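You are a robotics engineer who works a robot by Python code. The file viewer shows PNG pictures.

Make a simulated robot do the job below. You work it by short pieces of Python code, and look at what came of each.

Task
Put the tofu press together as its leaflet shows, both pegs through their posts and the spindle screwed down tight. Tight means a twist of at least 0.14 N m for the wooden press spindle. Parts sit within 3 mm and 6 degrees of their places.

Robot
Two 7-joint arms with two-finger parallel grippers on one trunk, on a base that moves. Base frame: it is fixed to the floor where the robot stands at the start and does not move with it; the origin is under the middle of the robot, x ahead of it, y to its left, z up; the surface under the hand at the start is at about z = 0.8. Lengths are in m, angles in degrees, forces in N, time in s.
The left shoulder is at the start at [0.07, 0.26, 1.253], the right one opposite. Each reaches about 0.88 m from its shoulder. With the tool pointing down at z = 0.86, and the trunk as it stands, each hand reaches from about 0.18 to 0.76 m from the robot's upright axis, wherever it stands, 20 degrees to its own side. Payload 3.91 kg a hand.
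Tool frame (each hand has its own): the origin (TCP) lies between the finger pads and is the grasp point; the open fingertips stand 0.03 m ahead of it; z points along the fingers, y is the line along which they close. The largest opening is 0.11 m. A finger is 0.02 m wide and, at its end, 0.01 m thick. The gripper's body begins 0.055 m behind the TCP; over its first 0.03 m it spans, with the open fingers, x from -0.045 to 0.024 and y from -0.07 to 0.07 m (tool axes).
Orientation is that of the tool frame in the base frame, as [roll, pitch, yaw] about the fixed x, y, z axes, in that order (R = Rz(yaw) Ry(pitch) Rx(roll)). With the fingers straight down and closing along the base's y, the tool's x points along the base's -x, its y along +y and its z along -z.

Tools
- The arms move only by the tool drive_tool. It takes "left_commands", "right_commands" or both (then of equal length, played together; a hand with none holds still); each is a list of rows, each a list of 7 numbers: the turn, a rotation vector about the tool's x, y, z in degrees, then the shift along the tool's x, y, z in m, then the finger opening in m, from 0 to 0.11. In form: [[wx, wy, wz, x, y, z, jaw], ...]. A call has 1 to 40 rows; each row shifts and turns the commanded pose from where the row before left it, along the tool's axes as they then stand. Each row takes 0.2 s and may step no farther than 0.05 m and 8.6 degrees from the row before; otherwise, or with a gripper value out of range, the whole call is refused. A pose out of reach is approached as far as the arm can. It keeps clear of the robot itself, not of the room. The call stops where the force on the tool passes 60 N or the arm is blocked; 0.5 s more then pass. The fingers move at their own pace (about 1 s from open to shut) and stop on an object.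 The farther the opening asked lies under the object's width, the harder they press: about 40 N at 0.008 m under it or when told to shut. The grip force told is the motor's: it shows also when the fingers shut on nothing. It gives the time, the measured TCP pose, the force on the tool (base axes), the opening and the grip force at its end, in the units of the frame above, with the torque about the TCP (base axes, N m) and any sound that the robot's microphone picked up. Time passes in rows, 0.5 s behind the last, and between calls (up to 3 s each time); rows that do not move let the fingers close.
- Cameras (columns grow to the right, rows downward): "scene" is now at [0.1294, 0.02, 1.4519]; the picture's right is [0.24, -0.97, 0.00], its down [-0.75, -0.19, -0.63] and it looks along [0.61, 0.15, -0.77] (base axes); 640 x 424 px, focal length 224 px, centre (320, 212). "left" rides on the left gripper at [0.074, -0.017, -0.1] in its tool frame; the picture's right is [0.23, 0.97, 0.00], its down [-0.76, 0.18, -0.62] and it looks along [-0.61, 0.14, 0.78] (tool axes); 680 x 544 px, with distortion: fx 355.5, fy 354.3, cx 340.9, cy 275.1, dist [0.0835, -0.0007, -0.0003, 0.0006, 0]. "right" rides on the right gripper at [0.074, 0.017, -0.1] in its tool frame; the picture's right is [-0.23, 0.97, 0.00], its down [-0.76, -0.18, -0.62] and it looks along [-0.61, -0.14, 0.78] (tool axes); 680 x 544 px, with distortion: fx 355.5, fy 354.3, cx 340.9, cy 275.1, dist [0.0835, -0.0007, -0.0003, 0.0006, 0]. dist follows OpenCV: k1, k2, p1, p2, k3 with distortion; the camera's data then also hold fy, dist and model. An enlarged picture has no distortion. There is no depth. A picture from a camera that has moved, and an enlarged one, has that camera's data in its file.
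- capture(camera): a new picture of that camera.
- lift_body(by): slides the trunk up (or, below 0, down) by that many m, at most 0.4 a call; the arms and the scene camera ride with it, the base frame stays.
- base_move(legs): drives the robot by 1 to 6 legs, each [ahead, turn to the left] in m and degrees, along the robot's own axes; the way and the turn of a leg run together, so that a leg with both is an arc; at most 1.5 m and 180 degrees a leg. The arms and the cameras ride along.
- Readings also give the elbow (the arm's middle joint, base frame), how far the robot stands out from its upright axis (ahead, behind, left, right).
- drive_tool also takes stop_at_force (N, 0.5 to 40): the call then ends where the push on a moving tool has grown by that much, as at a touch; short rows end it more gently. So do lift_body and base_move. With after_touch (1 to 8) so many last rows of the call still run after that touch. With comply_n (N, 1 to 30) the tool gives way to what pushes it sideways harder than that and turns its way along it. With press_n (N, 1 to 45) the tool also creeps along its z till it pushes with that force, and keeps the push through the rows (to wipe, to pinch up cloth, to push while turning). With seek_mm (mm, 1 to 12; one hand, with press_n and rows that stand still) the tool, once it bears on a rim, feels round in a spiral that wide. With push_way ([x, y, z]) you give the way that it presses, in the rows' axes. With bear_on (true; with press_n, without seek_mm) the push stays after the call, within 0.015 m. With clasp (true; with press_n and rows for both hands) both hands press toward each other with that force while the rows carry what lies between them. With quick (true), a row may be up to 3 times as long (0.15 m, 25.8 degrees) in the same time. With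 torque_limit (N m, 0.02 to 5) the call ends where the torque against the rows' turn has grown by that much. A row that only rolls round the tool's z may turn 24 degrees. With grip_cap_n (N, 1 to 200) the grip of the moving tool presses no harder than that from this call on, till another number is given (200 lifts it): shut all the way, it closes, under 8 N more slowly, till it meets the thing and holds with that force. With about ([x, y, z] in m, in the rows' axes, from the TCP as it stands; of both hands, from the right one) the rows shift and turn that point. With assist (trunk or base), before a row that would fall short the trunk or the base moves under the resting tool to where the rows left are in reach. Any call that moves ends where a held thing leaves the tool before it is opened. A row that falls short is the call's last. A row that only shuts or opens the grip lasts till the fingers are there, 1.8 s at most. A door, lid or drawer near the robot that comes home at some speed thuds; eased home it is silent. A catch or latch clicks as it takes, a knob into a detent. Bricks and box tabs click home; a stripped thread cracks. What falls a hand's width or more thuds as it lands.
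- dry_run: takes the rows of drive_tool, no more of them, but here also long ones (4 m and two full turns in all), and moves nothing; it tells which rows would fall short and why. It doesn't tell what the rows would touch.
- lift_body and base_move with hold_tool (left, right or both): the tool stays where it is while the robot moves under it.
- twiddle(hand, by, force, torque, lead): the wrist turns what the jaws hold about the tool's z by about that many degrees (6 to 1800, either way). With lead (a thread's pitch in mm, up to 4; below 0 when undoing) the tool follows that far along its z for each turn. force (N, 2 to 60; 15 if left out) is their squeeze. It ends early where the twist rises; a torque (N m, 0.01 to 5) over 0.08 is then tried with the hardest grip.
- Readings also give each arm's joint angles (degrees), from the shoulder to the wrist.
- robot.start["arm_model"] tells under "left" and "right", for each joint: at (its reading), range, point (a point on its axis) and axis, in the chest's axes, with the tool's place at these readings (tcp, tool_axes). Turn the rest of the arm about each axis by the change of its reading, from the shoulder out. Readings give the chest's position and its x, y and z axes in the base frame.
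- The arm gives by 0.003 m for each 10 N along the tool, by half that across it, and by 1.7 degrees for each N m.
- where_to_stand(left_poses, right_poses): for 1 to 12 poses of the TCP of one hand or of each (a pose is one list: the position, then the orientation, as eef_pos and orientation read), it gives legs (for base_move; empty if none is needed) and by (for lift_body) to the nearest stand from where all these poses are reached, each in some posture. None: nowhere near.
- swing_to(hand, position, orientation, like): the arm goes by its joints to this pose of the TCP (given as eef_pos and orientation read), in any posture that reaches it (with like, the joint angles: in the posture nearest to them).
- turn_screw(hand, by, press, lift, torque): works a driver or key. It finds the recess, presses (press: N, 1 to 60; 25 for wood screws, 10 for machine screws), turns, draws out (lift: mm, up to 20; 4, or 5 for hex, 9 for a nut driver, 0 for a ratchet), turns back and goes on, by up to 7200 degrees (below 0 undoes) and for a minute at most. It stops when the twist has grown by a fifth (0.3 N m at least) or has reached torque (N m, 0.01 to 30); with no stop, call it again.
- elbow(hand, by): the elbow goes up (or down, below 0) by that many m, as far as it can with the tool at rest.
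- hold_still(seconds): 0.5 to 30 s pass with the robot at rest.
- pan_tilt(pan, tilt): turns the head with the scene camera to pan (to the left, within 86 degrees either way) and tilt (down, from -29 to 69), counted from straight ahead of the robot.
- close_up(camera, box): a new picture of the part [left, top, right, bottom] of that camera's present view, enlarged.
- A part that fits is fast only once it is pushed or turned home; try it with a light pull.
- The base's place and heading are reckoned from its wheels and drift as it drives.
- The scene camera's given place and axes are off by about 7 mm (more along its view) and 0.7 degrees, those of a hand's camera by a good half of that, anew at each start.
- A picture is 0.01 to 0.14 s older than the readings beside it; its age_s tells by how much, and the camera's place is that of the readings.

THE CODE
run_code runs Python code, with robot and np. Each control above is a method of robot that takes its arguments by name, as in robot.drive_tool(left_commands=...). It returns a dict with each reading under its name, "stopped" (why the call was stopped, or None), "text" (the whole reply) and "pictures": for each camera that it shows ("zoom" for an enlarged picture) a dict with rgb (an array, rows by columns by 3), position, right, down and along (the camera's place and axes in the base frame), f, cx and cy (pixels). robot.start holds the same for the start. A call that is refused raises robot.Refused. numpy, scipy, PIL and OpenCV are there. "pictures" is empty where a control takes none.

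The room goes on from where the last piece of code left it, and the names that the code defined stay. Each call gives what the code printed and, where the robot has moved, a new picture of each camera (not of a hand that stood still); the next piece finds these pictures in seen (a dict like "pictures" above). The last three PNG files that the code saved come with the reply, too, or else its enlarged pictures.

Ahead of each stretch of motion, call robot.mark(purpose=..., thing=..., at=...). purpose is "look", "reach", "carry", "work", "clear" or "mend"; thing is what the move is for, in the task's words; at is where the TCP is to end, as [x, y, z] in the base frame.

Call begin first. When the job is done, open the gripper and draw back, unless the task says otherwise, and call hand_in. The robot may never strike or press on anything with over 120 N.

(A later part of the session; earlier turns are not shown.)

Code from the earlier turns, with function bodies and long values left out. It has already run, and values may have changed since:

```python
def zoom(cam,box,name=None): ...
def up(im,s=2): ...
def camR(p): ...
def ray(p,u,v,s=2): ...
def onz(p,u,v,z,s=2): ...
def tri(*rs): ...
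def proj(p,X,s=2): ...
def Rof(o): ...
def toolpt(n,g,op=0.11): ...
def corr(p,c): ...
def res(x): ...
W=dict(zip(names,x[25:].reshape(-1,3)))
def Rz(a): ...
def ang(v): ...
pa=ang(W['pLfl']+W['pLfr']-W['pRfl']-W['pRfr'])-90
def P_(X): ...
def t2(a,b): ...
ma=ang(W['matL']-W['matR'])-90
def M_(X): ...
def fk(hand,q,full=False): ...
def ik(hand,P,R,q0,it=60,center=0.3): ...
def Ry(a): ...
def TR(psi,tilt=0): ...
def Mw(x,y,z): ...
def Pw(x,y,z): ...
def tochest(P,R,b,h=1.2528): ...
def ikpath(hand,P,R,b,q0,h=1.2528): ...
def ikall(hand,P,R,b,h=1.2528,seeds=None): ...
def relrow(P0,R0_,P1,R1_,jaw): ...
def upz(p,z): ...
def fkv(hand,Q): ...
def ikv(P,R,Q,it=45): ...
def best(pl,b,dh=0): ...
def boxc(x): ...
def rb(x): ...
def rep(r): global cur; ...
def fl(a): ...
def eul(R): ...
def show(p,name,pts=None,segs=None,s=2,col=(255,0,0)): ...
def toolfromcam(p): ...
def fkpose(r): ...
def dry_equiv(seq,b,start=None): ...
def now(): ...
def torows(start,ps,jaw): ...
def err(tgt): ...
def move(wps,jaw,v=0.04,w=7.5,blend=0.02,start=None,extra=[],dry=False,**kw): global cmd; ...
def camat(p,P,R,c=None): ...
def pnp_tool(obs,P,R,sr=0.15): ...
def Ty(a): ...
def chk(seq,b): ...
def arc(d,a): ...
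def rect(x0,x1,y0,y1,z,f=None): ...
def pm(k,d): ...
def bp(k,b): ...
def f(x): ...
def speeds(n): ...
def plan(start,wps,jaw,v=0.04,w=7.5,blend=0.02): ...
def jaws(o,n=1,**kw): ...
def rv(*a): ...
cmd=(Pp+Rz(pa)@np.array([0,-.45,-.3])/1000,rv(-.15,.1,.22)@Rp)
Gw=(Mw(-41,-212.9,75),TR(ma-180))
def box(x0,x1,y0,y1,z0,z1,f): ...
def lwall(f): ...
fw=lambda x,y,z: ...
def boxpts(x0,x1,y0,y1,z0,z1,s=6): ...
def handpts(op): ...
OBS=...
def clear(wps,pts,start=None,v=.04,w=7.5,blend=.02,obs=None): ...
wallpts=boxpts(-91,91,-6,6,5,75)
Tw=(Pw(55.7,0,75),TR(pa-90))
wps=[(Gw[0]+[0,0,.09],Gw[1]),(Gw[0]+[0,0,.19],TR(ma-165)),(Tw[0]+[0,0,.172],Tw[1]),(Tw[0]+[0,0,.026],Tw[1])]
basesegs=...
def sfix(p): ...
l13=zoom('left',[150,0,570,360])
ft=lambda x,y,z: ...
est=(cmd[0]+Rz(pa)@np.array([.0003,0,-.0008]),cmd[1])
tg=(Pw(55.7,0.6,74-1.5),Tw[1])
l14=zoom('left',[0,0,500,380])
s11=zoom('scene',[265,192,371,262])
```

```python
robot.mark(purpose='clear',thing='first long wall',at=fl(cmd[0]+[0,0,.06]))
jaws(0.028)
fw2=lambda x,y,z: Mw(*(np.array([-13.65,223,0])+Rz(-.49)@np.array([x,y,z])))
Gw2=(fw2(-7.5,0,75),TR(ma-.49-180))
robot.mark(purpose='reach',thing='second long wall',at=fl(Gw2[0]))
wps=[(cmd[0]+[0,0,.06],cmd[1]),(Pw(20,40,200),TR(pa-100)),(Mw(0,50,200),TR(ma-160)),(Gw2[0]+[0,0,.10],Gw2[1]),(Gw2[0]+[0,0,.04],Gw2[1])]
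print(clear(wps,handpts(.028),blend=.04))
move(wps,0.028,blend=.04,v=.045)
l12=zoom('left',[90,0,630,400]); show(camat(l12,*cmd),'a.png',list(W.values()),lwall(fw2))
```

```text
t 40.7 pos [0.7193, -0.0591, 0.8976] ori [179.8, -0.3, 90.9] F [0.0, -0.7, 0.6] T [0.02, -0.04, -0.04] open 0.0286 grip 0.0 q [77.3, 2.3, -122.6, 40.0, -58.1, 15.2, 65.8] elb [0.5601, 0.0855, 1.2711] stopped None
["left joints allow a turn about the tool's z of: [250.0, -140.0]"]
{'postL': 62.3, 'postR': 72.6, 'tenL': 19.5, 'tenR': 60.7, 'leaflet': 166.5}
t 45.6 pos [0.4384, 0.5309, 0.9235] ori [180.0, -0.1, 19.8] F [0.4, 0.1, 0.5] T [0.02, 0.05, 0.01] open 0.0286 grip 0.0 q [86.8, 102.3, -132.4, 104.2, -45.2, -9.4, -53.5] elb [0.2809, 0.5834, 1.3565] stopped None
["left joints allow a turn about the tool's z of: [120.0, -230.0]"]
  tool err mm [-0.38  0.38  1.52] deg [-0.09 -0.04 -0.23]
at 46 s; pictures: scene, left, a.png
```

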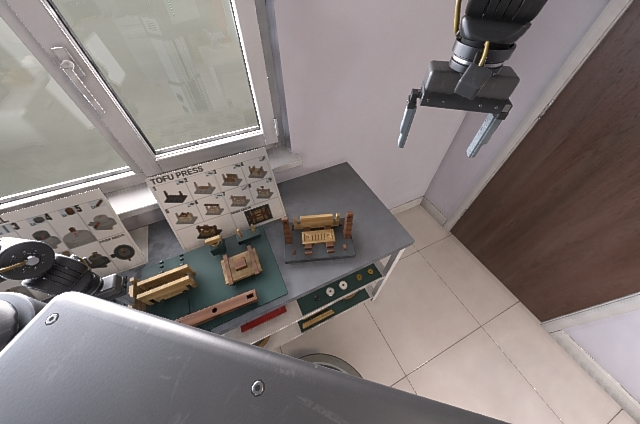

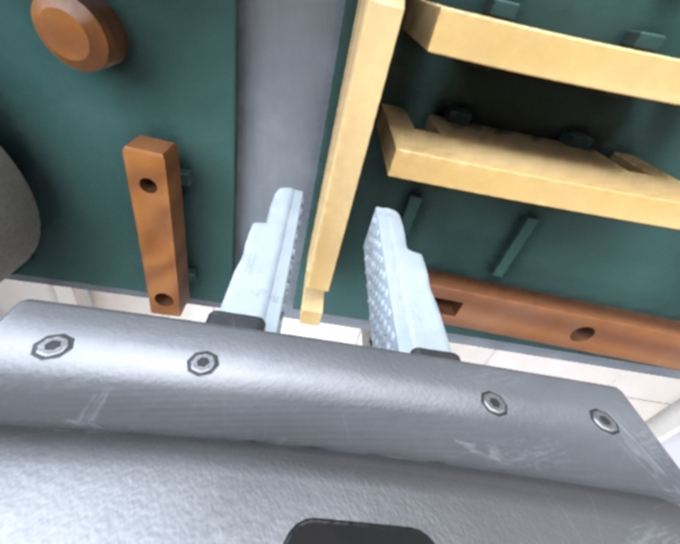

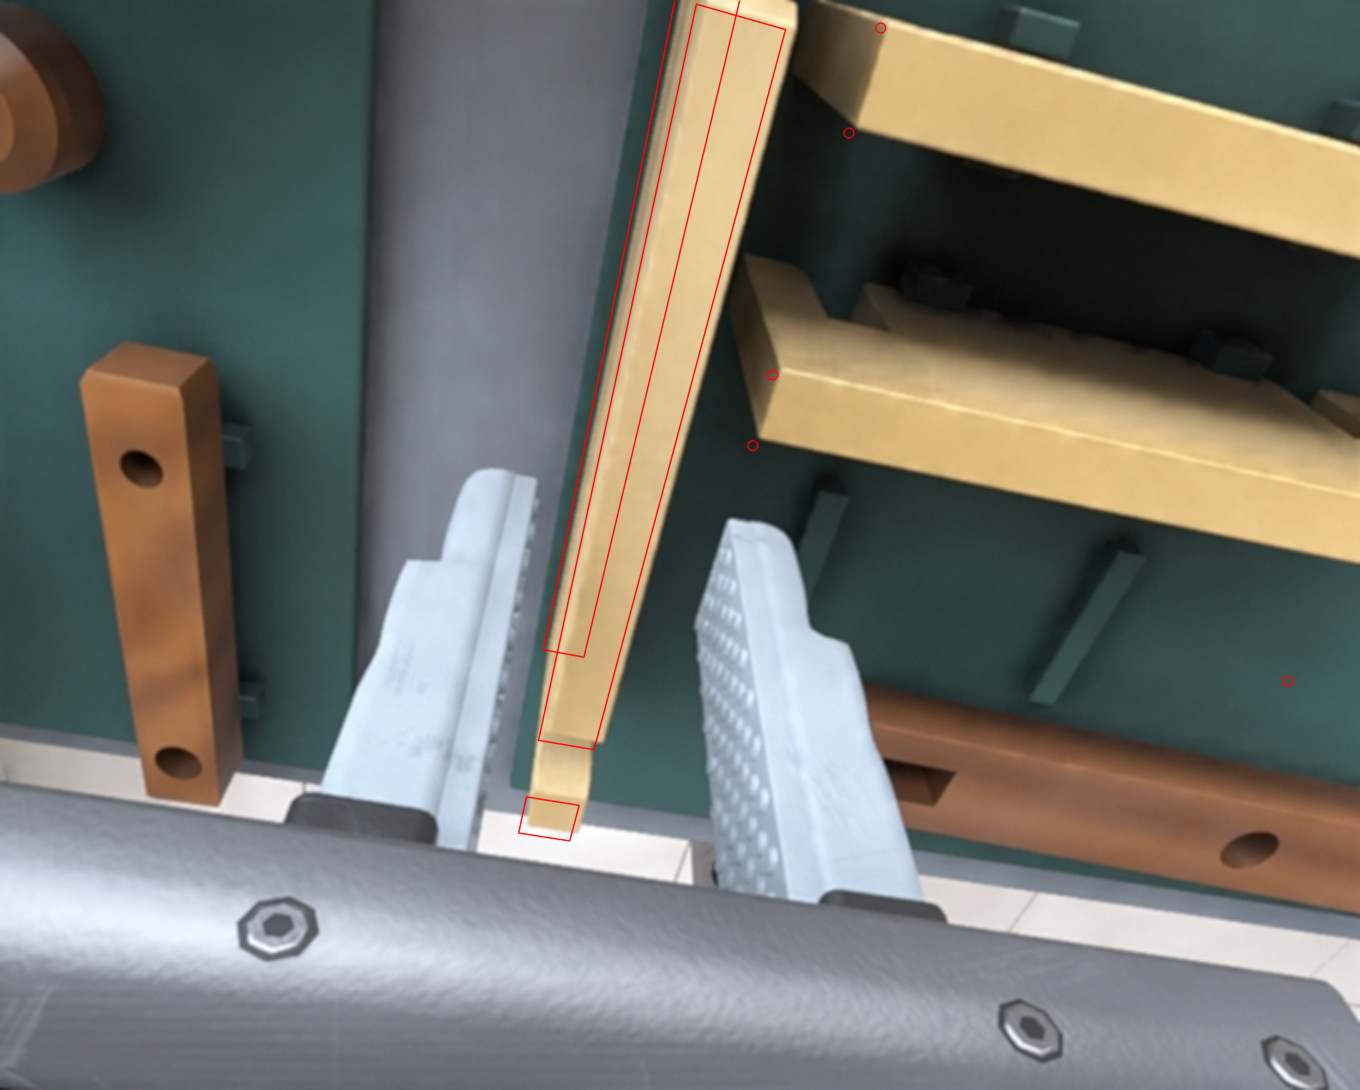

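```python
est=pnp_tool([(l12,W['e2d'],(889,19)),(l12,W['e2c'],(858,126)),(l12,W['e1d'],(781,367)),(l12,W['e1c'],(760,438)),(l12,fw2(-62.3,5.8,70),(547,733)),(l12,fw2(-62.3,-5.8,70),(603,742)),(l12,fw2(-90.6,5.8,70),(527,826)),(l12,fw2(-90.6,-5.8,70),(579,834))],*cmd)
r=move([Gw2],0.028,v=0.015,start=est)
jaws(0.0,2)
l13=zoom('left',[150,0,570,360]); show(camat(l13,*cmd),'a.png',list(W.values()),lwall(fw2))
Tw2=(Pw(-55.7,-7.5,75),TR(pa-90))
wps=[(Gw2[0]+[0,0,.125],Gw2[1]),(Mw(-50,0,235),TR(ma-160)),(Pw(-70,110,250),TR(pa-105)),(Tw2[0]+[0,0,.165],Tw2[1]),(Tw2[0]+[0,0,.026],Tw2[1])]
print(clear(wps,np.vstack([wallpts+[.0075,0,0],handpts(.012)]),blend=.035)); move(wps,0.0,blend=.035,dry=True)
```

```text
pnp d mm [-1.34  0.93  1.65] deg [ 0.   -0.   -0.13] rms 0.71
t 47.1 pos [0.4421, 0.5274, 0.8825] ori [180.0, -0.1, 19.8] F [0.0, -0.3, 0.1] T [-0.02, -0.04, 0.0] open 0.0286 grip 0.0 q [74.2, 93.1, -135.1, 99.2, -29.4, -7.3, -49.6] elb [0.3365, 0.5736, 1.3537] stopped None
["left joints allow a turn about the tool's z of: [120.0, -220.0]"]
  tool err mm [ 3.1  -0.96 -0.09] deg [-0.06 -0.03 -0.24]
t 48.2 pos [0.4416, 0.527, 0.8828] ori [179.8, 0.1, 20.3] F [-0.2, -0.8, 0.2] T [-0.03, 0.03, 0.0] open 0.0115 grip 39.9 q [74.2, 93.1, -135.0, 99.3, -29.5, -7.2, -49.1] elb [0.338, 0.5696, 1.3537] stopped None
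["left joints allow a turn about the tool's z of: [120.0, -220.0]"]
{'postL': 36.2, 'postR': 36.2, 'tenL': 44.1, 'tenR': 44.6, 'leaflet': 73.3}
26 rows; DRY: every row is in reach
at 48 s; pictures: scene, left, a.png
```

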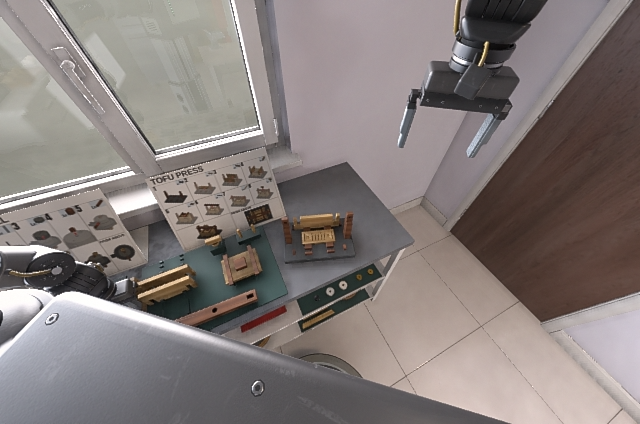

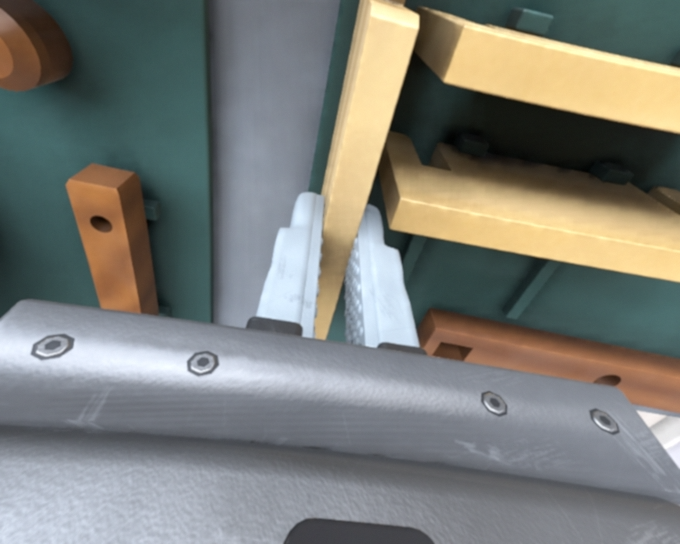

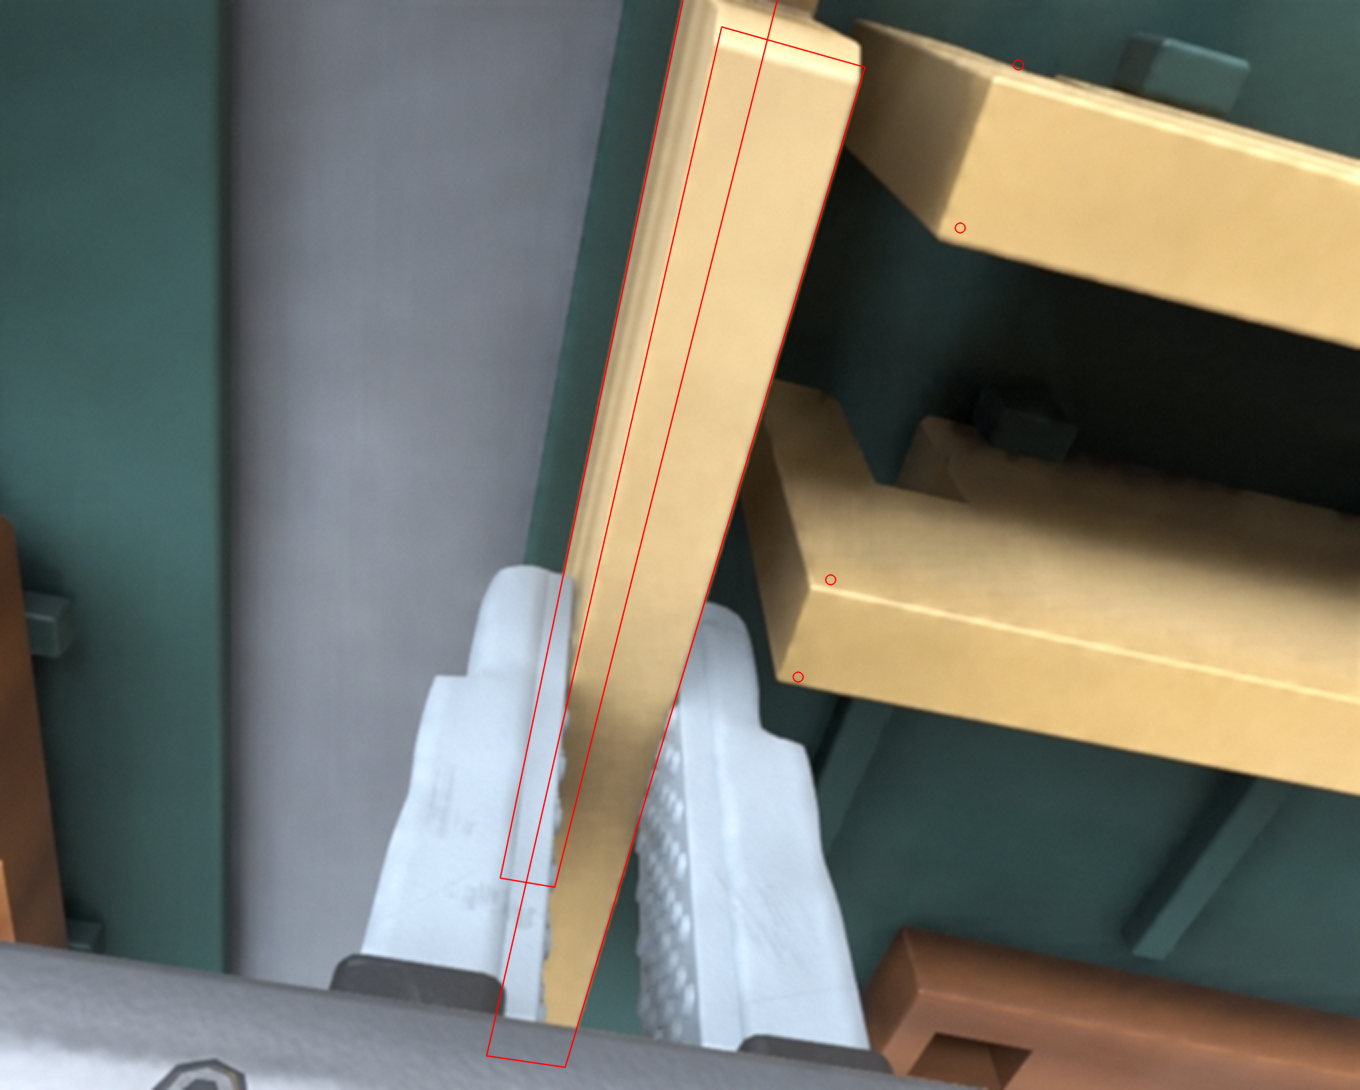

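```python
Tw2=(Pw(-55.7,-6.6,75),TR(pa-90))
robot.mark(purpose='carry',thing='second long wall into the near cleats',at=fl(Tw2[0]))
est=(cmd[0]+np.array([1.34,-.93,-1.2])/1000,Rz(.1)@cmd[1])
wps=[(Gw2[0]+[0,0.002,.13],Gw2[1]),(Mw(-50,0,235),TR(ma-160)),(Pw(-70,110,240),TR(pa-105)),(Tw2[0]+[0,0,.15],Tw2[1]),(Tw2[0]+[0,0,.026],Tw2[1])]
print(clear(wps,np.vstack([wallpts+[.0066,0,0],handpts(.012)]),blend=.035))
move(wps,0.0,blend=.035,start=est)
ft=lambda x,y,z: cmd[0]+cmd[1]@np.array([x+6.6,-y,74.5-z])/1000
l14=zoom('left',[180,0,680,380]); show(camat(l14,*cmd),'a.png',[W['pinL'],W['pinR']],basesegs+lwall(ft))
s11=zoom('scene',[265,192,371,262]); show(sfix(s11),'c.png',None,basesegs+lwall(ft))
```

```text
{'postL': 36.2, 'postR': 36.2, 'tenL': 40.5, 'tenR': 44.6, 'leaflet': 74.1}
t 53.7 pos [0.6107, -0.0681, 0.9268] ori [-180.0, -0.2, 90.9] F [0.0, -0.4, 0.0] T [0.0, -0.04, 0.02] open 0.0115 grip 40.4 q [81.9, 11.0, -116.1, 79.4, -61.7, -3.0, 89.4] elb [0.582, 0.1351, 1.309] stopped None
["left joints allow a turn about the tool's z of: [270.0, -90.0]"]
  tool err mm [ 0.2  -2.49  0.07] deg [ 0.13 -0.1  -0.13]
at 54 s; pictures: scene, left, a.png, c.png
```

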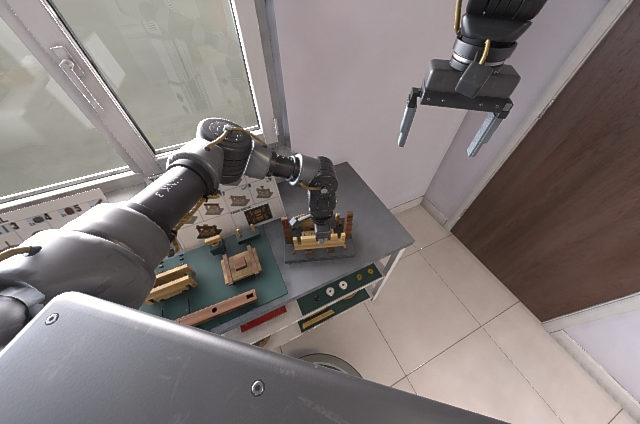

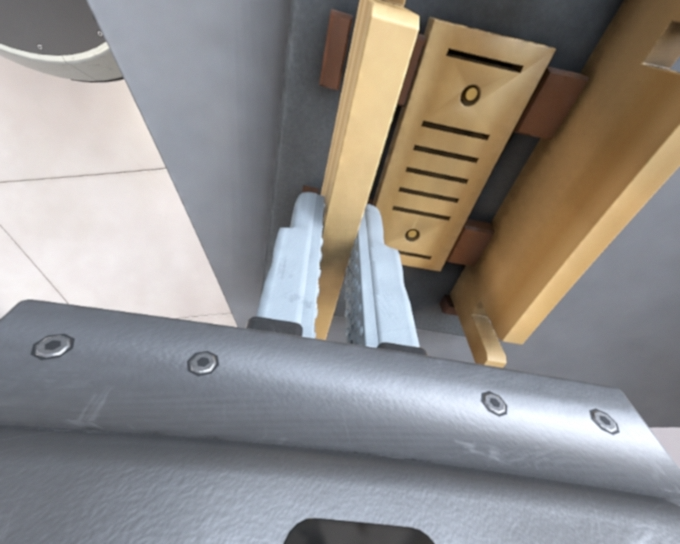

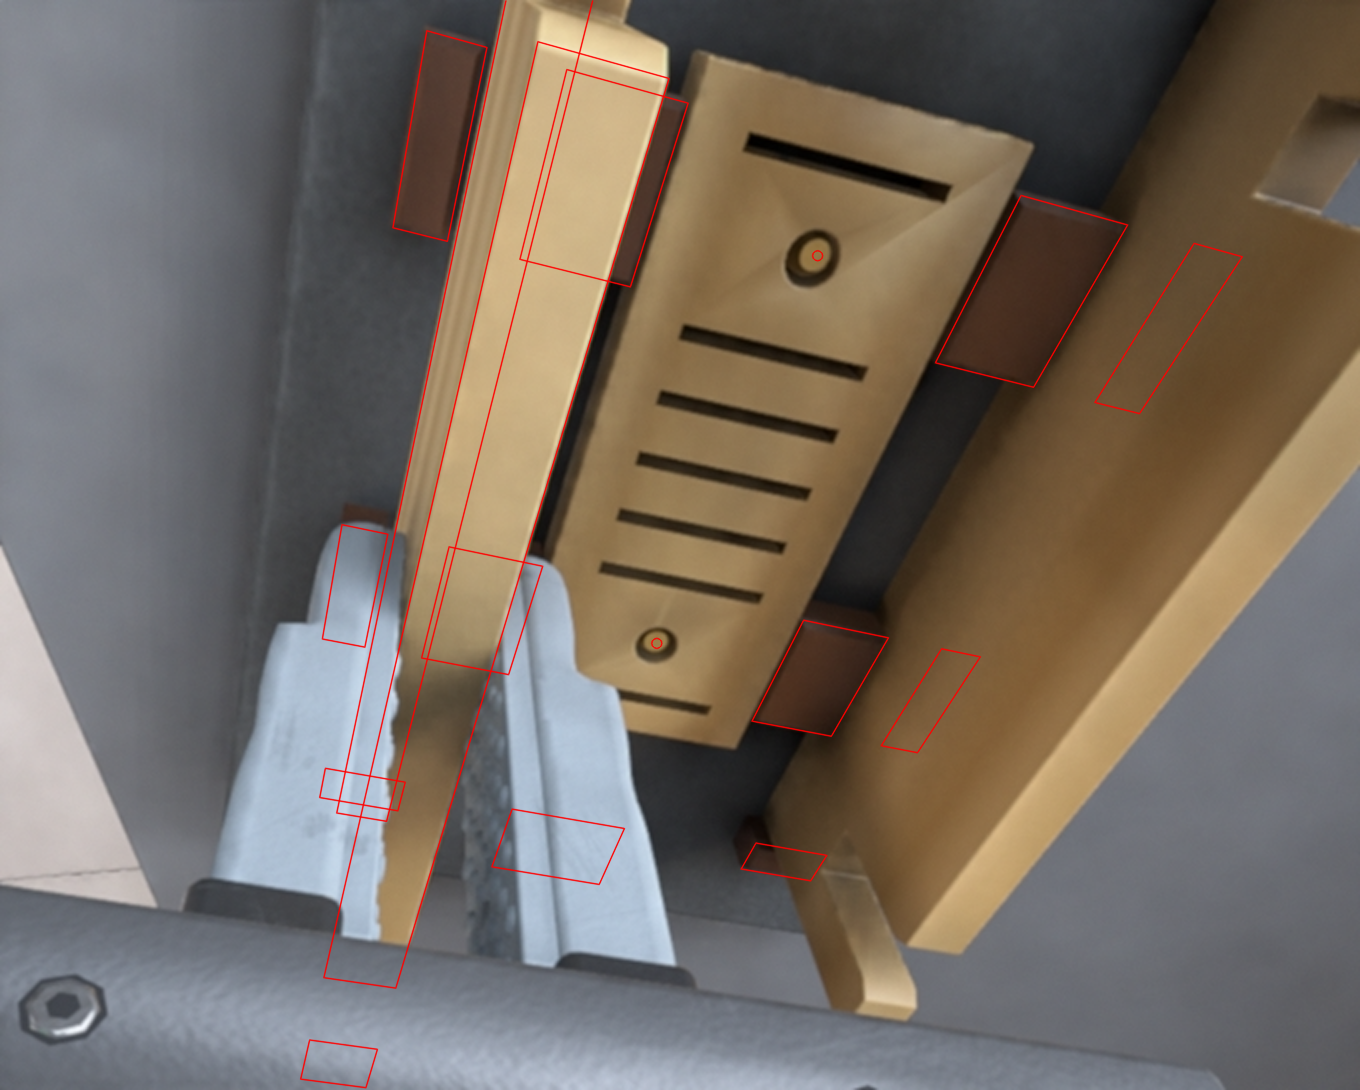

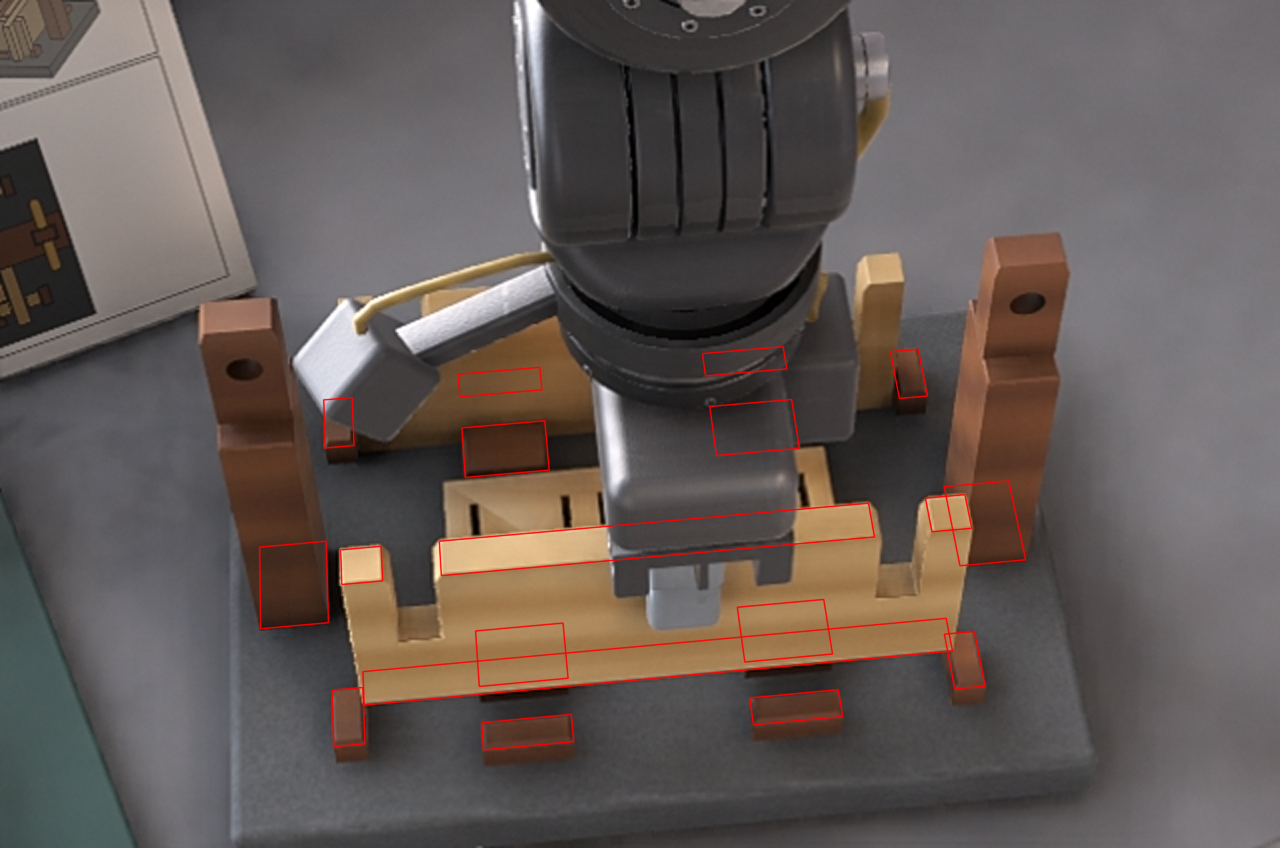

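```python
tg=(Pw(-55.7,-6.7,74.5-1.5),Tw2[1])
r=move([tg],0.0,v=0.0045,stop_at_force=6)
s11=zoom('scene',[265,192,371,262]); show(sfix(s11),'c.png',None,basesegs+lwall(lambda x,y,z:Pw(-55.7+y,x,z)))
def ewall(f):
    s=rect(-75.8,75.8,-5.8,5.8,70,f)
    for a,b in [(-75.8,-64.1),(-47.4,47.4),(64.1,75.8)]: s+=rect(a,b,-5.8,5.8,0,f)
    return s
fe1=lambda x,y,z: Mw(*(np.array([0.75,129.15,0])+Rz(90.1)@np.array([x,y,z])))
fe2=lambda x,y,z: Mw(*(np.array([45.65,129.25,0])+Rz(90.1)@np.array([x,y,z])))
Ge1=(fe1(-24,0,74),TR(ma+.1-90,-18));Ge2=(fe2(-24,0,74),Ge1[1])
TeR=(Pw(-24,-70.6,74),TR(pa-180,-18));TeL=(Pw(-24,70.6,74),TeR[1])
epts=(np.array([fe1(*p) for p in boxpts(-76,76,-6,6,0,70)*1000])-Ge1[0])@Ge1[1]
for T in (TeR,TeL): print(clear([T],handpts(.022),start=(T[0]+[0,0,.1],T[1])))
```

```text
t 55.9 pos [0.6091, -0.0682, 0.8999] ori [-180.0, -0.2, 90.9] F [-0.3, 0.8, 0.4] T [-0.11, 0.02, -0.02] open 0.0115 grip 40.3 q [78.9, 10.1, -117.0, 75.7, -59.6, -3.8, 87.1] elb [0.579, 0.1312, 1.2883] stopped None
["left joints allow a turn about the tool's z of: [270.0, -100.0]"]
  tool err mm [-0.87 -2.89  0.03] deg [ 0.25 -0.14 -0.16]
{'postL': 121.4, 'postR': 6.4, 'tenL': 118.2, 'tenR': 9.6}
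{'postL': 6.4, 'postR': 121.4, 'tenL': 9.6, 'tenR': 118.2, 'leaflet': 163.3}
at 56 s; pictures: scene, left, c.png
```

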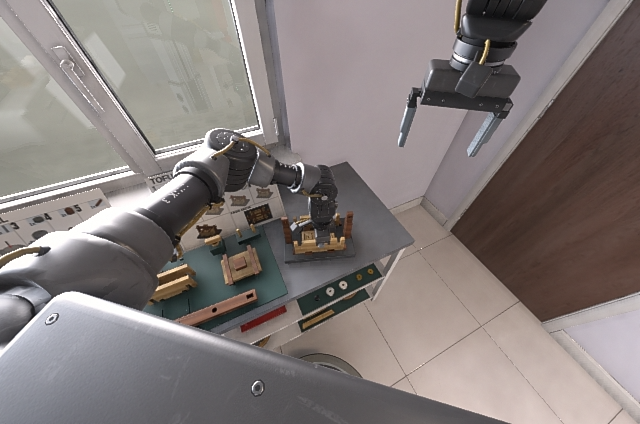

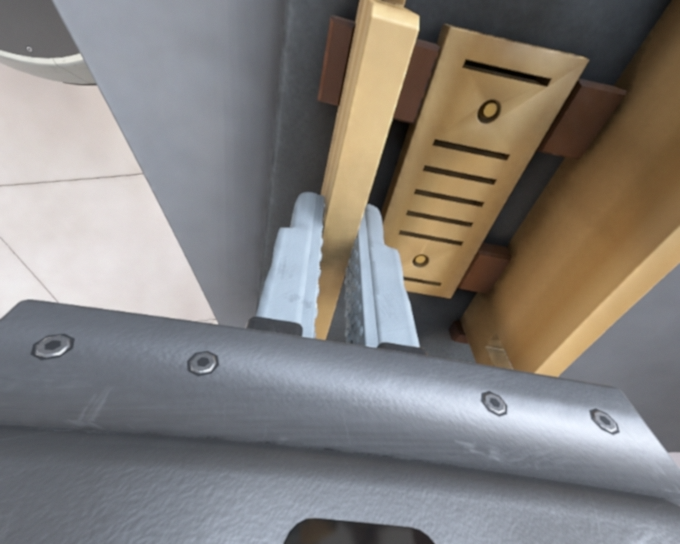

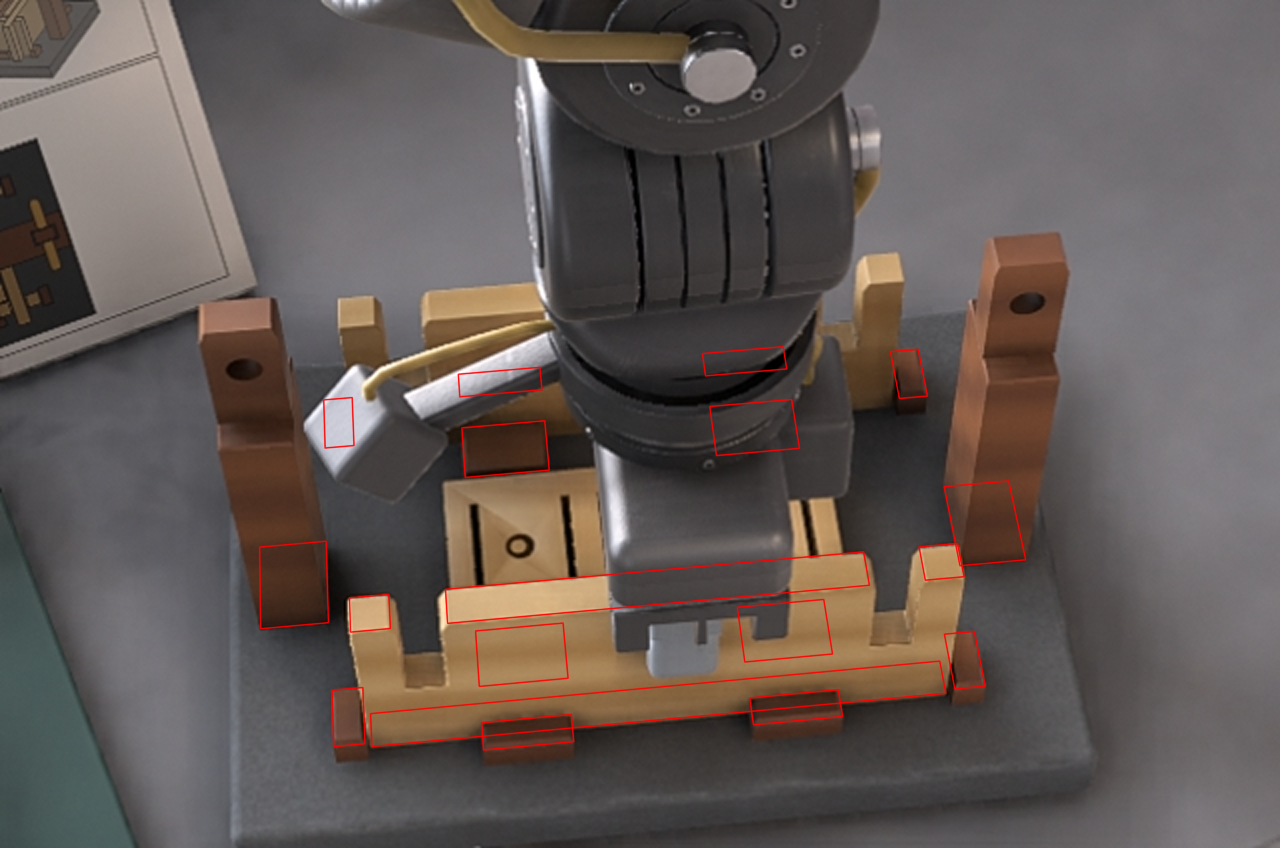

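```python
Ge1=(fe1(-30,0,74),TR(ma+.1-90,-16));Ge2=(fe2(-30,0,74),Ge1[1])
TeR=(Pw(-30,-70.6,74),TR(pa-180,-16));TeL=(Pw(-30,70.6,74),TeR[1])
epts=(np.array([fe1(*p) for p in boxpts(-76,76,-6,6,0,70)*1000])-Ge1[0])@Ge1[1]
OBS.update(wallN=(-62,-49.7,-91,91,0,70),wallF=(49.7,62,-91,91,0,70))
print(clear([TeR],handpts(.022),start=(TeR[0]+[0,0,.1],TeR[1])))
robot.mark(purpose='clear',thing='second long wall',at=fl(cmd[0]+[0,0,.06]))
jaws(0.028)
robot.mark(purpose='reach',thing='first end wall',at=fl(Ge1[0]))
wps=[(cmd[0]+[0,0,.06],cmd[1]),(Pw(-70,40,170),TR(pa-88,-2)),(Ge1[0]+[0,0,.10],Ge1[1]),(Ge1[0]+[0,0,.04],Ge1[1])]
print(clear(wps,handpts(.028),blend=.035))
move(wps,0.028,blend=.035,v=.045)
l12=zoom('left',[90,0,630,400]); show(camat(l12,*cmd),'a.png',None,ewall(fe1)+ewall(fe2))
```

```text
{'postL': 121.7, 'postR': 7.7, 'tenL': 118.6, 'tenR': 12.6, 'wallN': 10.0, 'wallF': 61.8}
t 56.7 pos [0.6092, -0.0684, 0.8996] ori [-180.0, -0.1, 90.9] F [0.7, 0.5, -0.5] T [0.02, 0.01, -0.01] open 0.0282 grip 0.0 q [78.9, 10.1, -117.0, 75.5, -59.6, -3.7, 87.0] elb [0.579, 0.1312, 1.2883] stopped None
["left joints allow a turn about the tool's z of: [270.0, -100.0]"]
{'postL': 54.2, 'postR': 67.3, 'tenL': 48.7, 'tenR': 53.8, 'wallN': 7.7, 'wallF': 76.5, 'leaflet': 158.3}
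t 60.8 pos [0.5034, 0.4208, 0.9236] ori [179.9, -16.3, 110.3] F [1.1, -0.2, -0.7] T [-0.02, -0.01, 0.0] open 0.0282 grip 0.1 q [78.1, 74.1, -122.4, 110.1, -65.3, -21.9, 75.4] elb [0.4476, 0.5107, 1.3312] stopped None
["left joints allow a turn about the tool's z of: [250.0, -90.0]"]
  tool err mm [ 1.08 -2.64  1.09] deg [ 0.24 -0.11 -0.39]
at 61 s; pictures: scene, left, a.png
```

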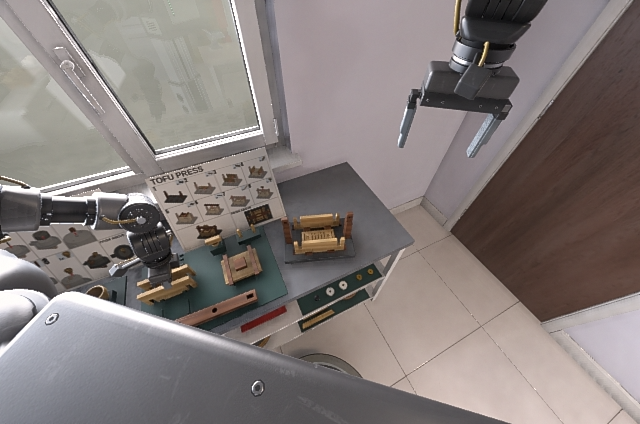

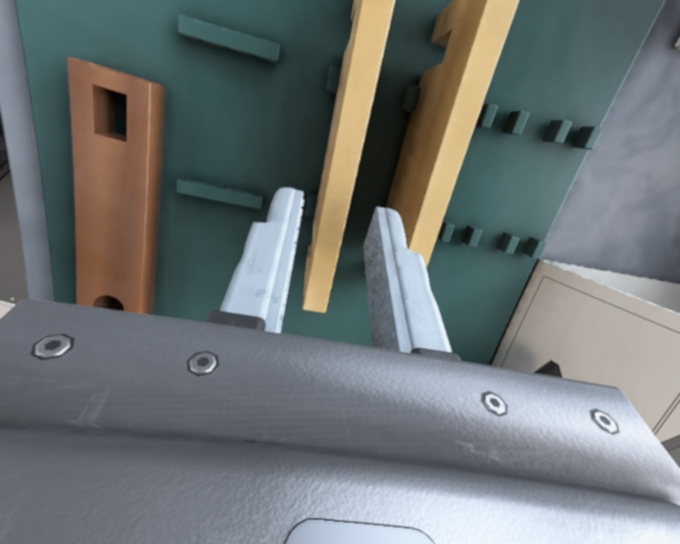

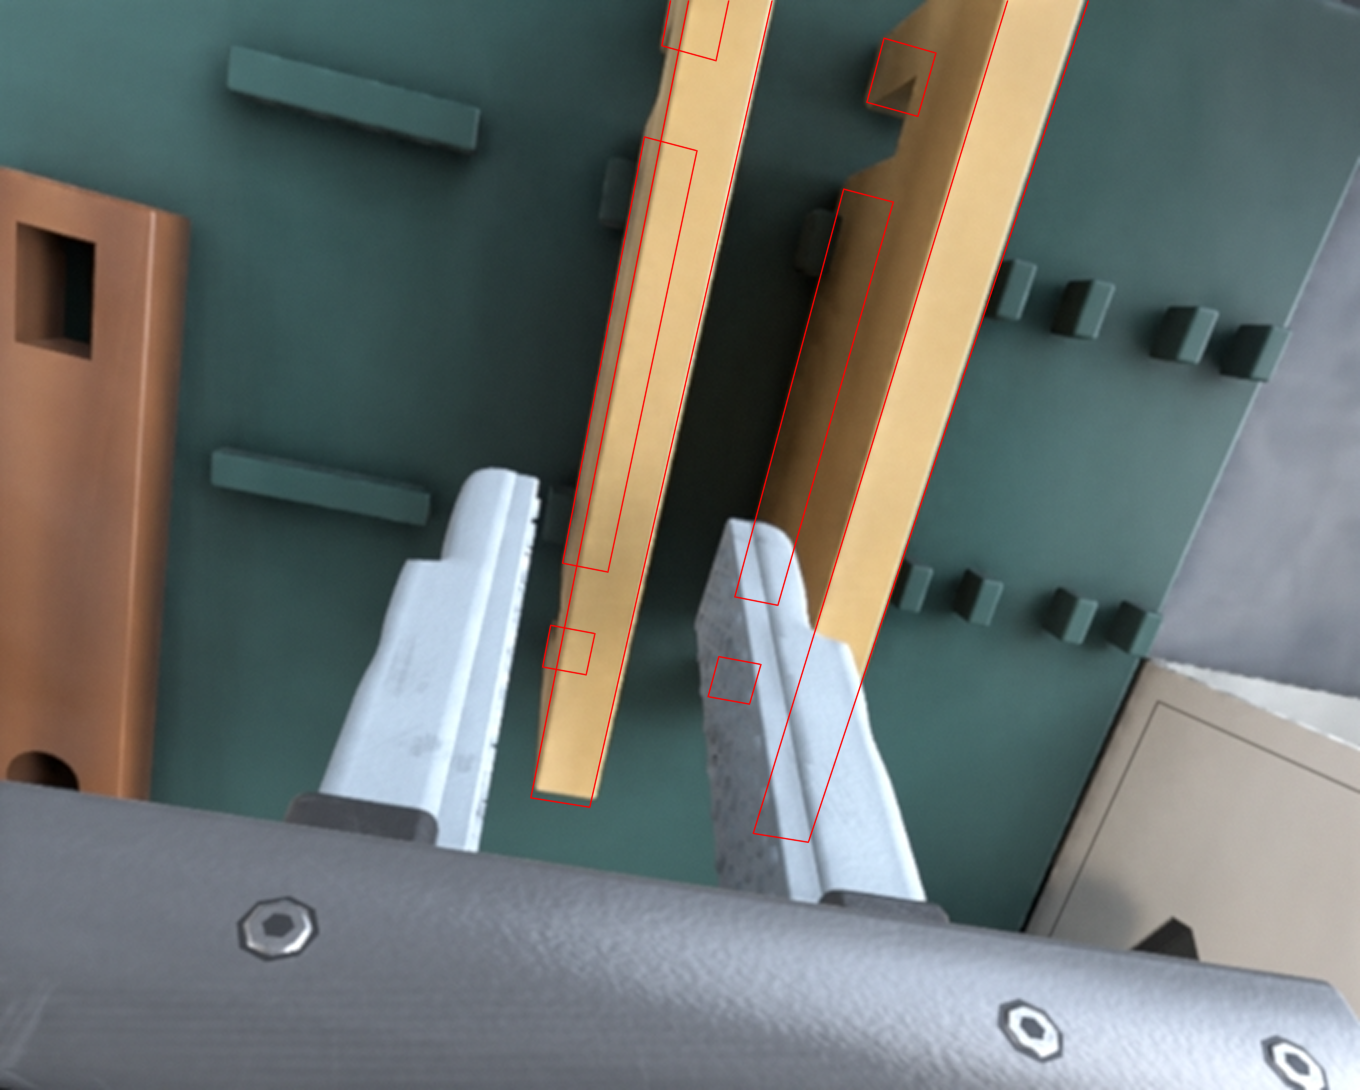

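```python
r=move([Ge1],0.028,v=0.015)
jaws(0.0,2)
l13=zoom('left',[150,0,570,360]); show(camat(l13,*cmd),'a.png',None,ewall(fe1)+ewall(fe2))
s13=zoom('scene',[125,245,221,309]); show(sfix(s13),'c.png',None,ewall(fe1)+ewall(fe2))
wps=[(Ge1[0]+[0,0,.13],Ge1[1]),(Mw(-50,-100,245),TR(-115,-16)),(Pw(-50,90,255),TR(-155,-16)),(TeR[0]+[0,0.004,.165],TeR[1]),(TeR[0]+[0,0,.082],TeR[1])]
print(clear(wps,np.vstack([epts,handpts(.012)]),blend=.03)); move(wps,0.0,blend=.03,dry=True)
```

```text
t 62.4 pos [0.5051, 0.4201, 0.8836] ori [179.9, -16.3, 110.4] F [-0.8, -0.2, 0.3] T [0.03, 0.03, 0.01] open 0.0282 grip 0.1 q [71.9, 70.4, -122.9, 104.3, -58.0, -22.5, 73.1] elb [0.4621, 0.4972, 1.3132] stopped None
["left joints allow a turn about the tool's z of: [250.0, -100.0]"]
  tool err mm [ 0.51 -2.87  2.07] deg [ 0.17 -0.17 -0.36]
t 63.4 pos [0.5054, 0.4201, 0.8834] ori [179.9, -16.3, 110.4] F [-0.1, -0.8, 1.0] T [-0.02, 0.02, -0.01] open 0.0114 grip 39.8 q [71.8, 70.3, -122.9, 104.2, -58.0, -22.4, 73.0] elb [0.4621, 0.4972, 1.3132] stopped None
["left joints allow a turn about the tool's z of: [250.0, -100.0]"]
{'postL': 74.7, 'postR': 26.4, 'tenL': 32.5, 'tenR': 17.3, 'wallN': 12.0, 'wallF': 12.0, 'leaflet': 134.4}
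25 rows; DRY: every row is in reach
at 63 s; pictures: scene, left, a.png, c.png
```

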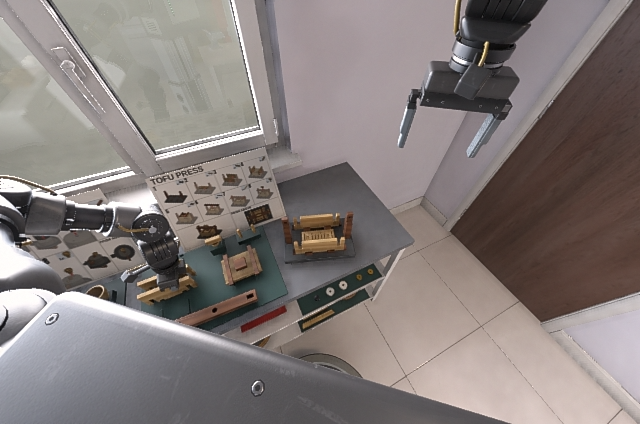

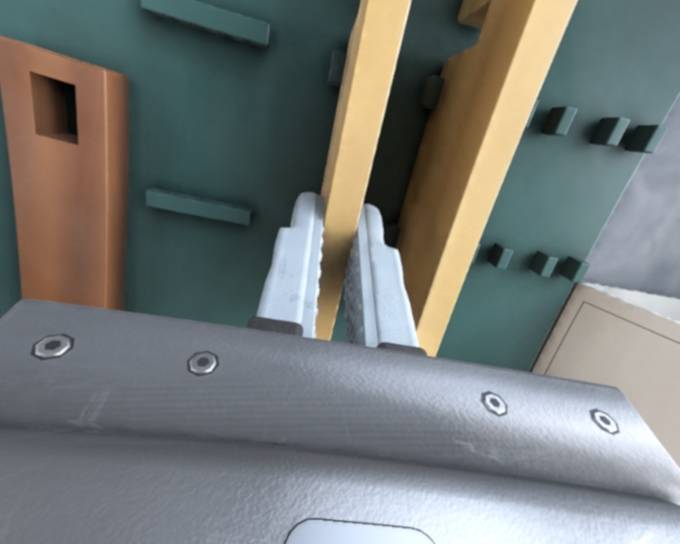

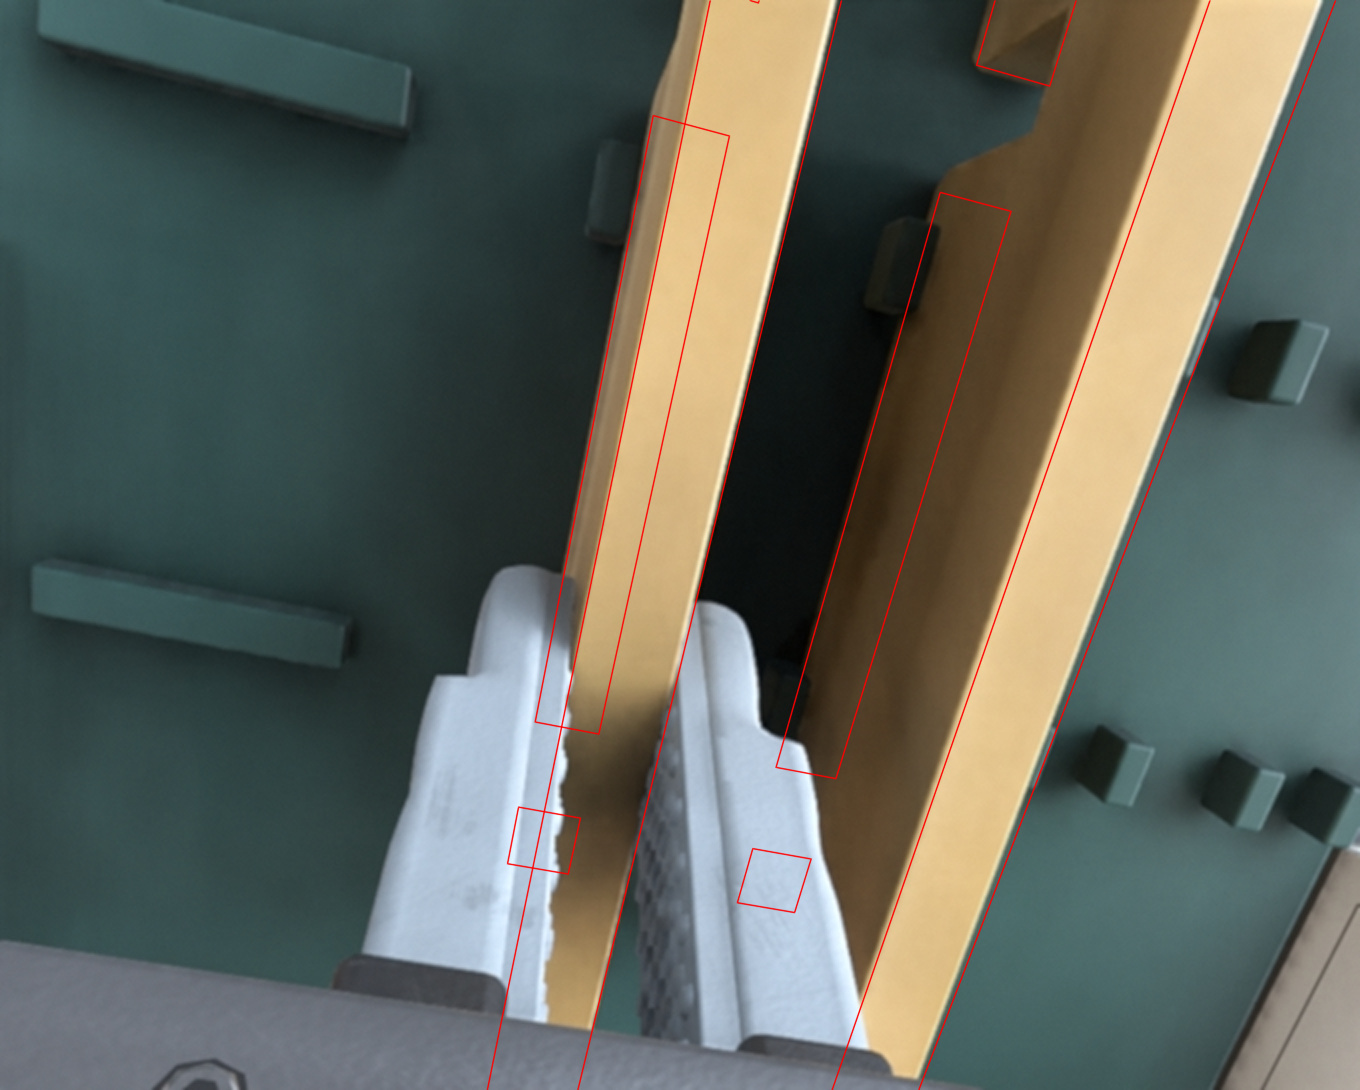

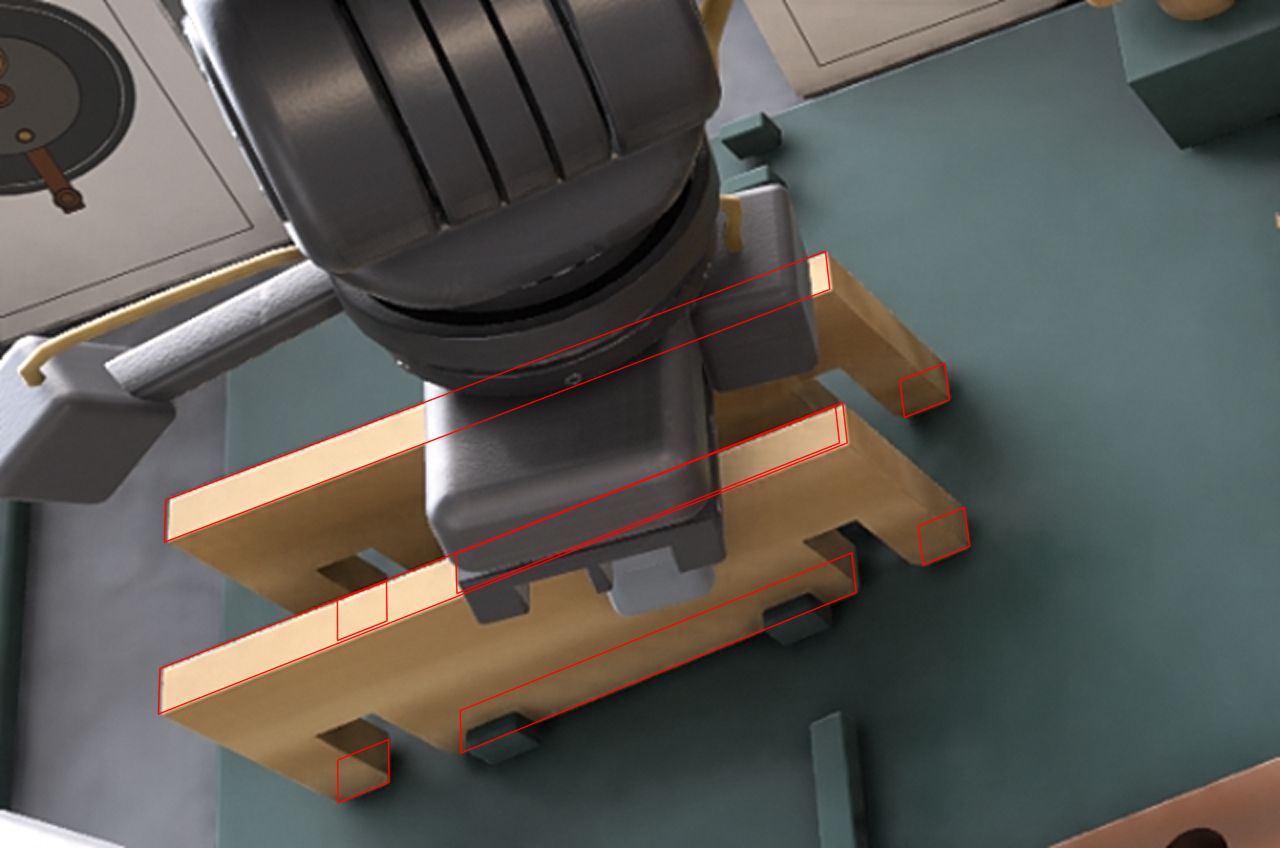

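```python
fb=lambda x,y,z: Mw(*(np.array([-120.9,7.35,0])+Rz(90-2.39)@np.array([x,y,z])))
def beam(f): return box(-133.5,133.5,-17.6,17.6,0,20,f)+rect(102.5,125.2,-7.4,7.4,20,f)+rect(-102.5,-125.2,-7.4,7.4,20,f)
l16=zoom('left',[0,10,200,170]); show(camat(l16,*cmd),'a.png',None,beam(fb))
l17=zoom('left',[400,0,560,128]); show(camat(l17,*cmd),'b.png',None,ewall(fe2))
```

```text
at 63 s; pictures: a.png, b.png
```

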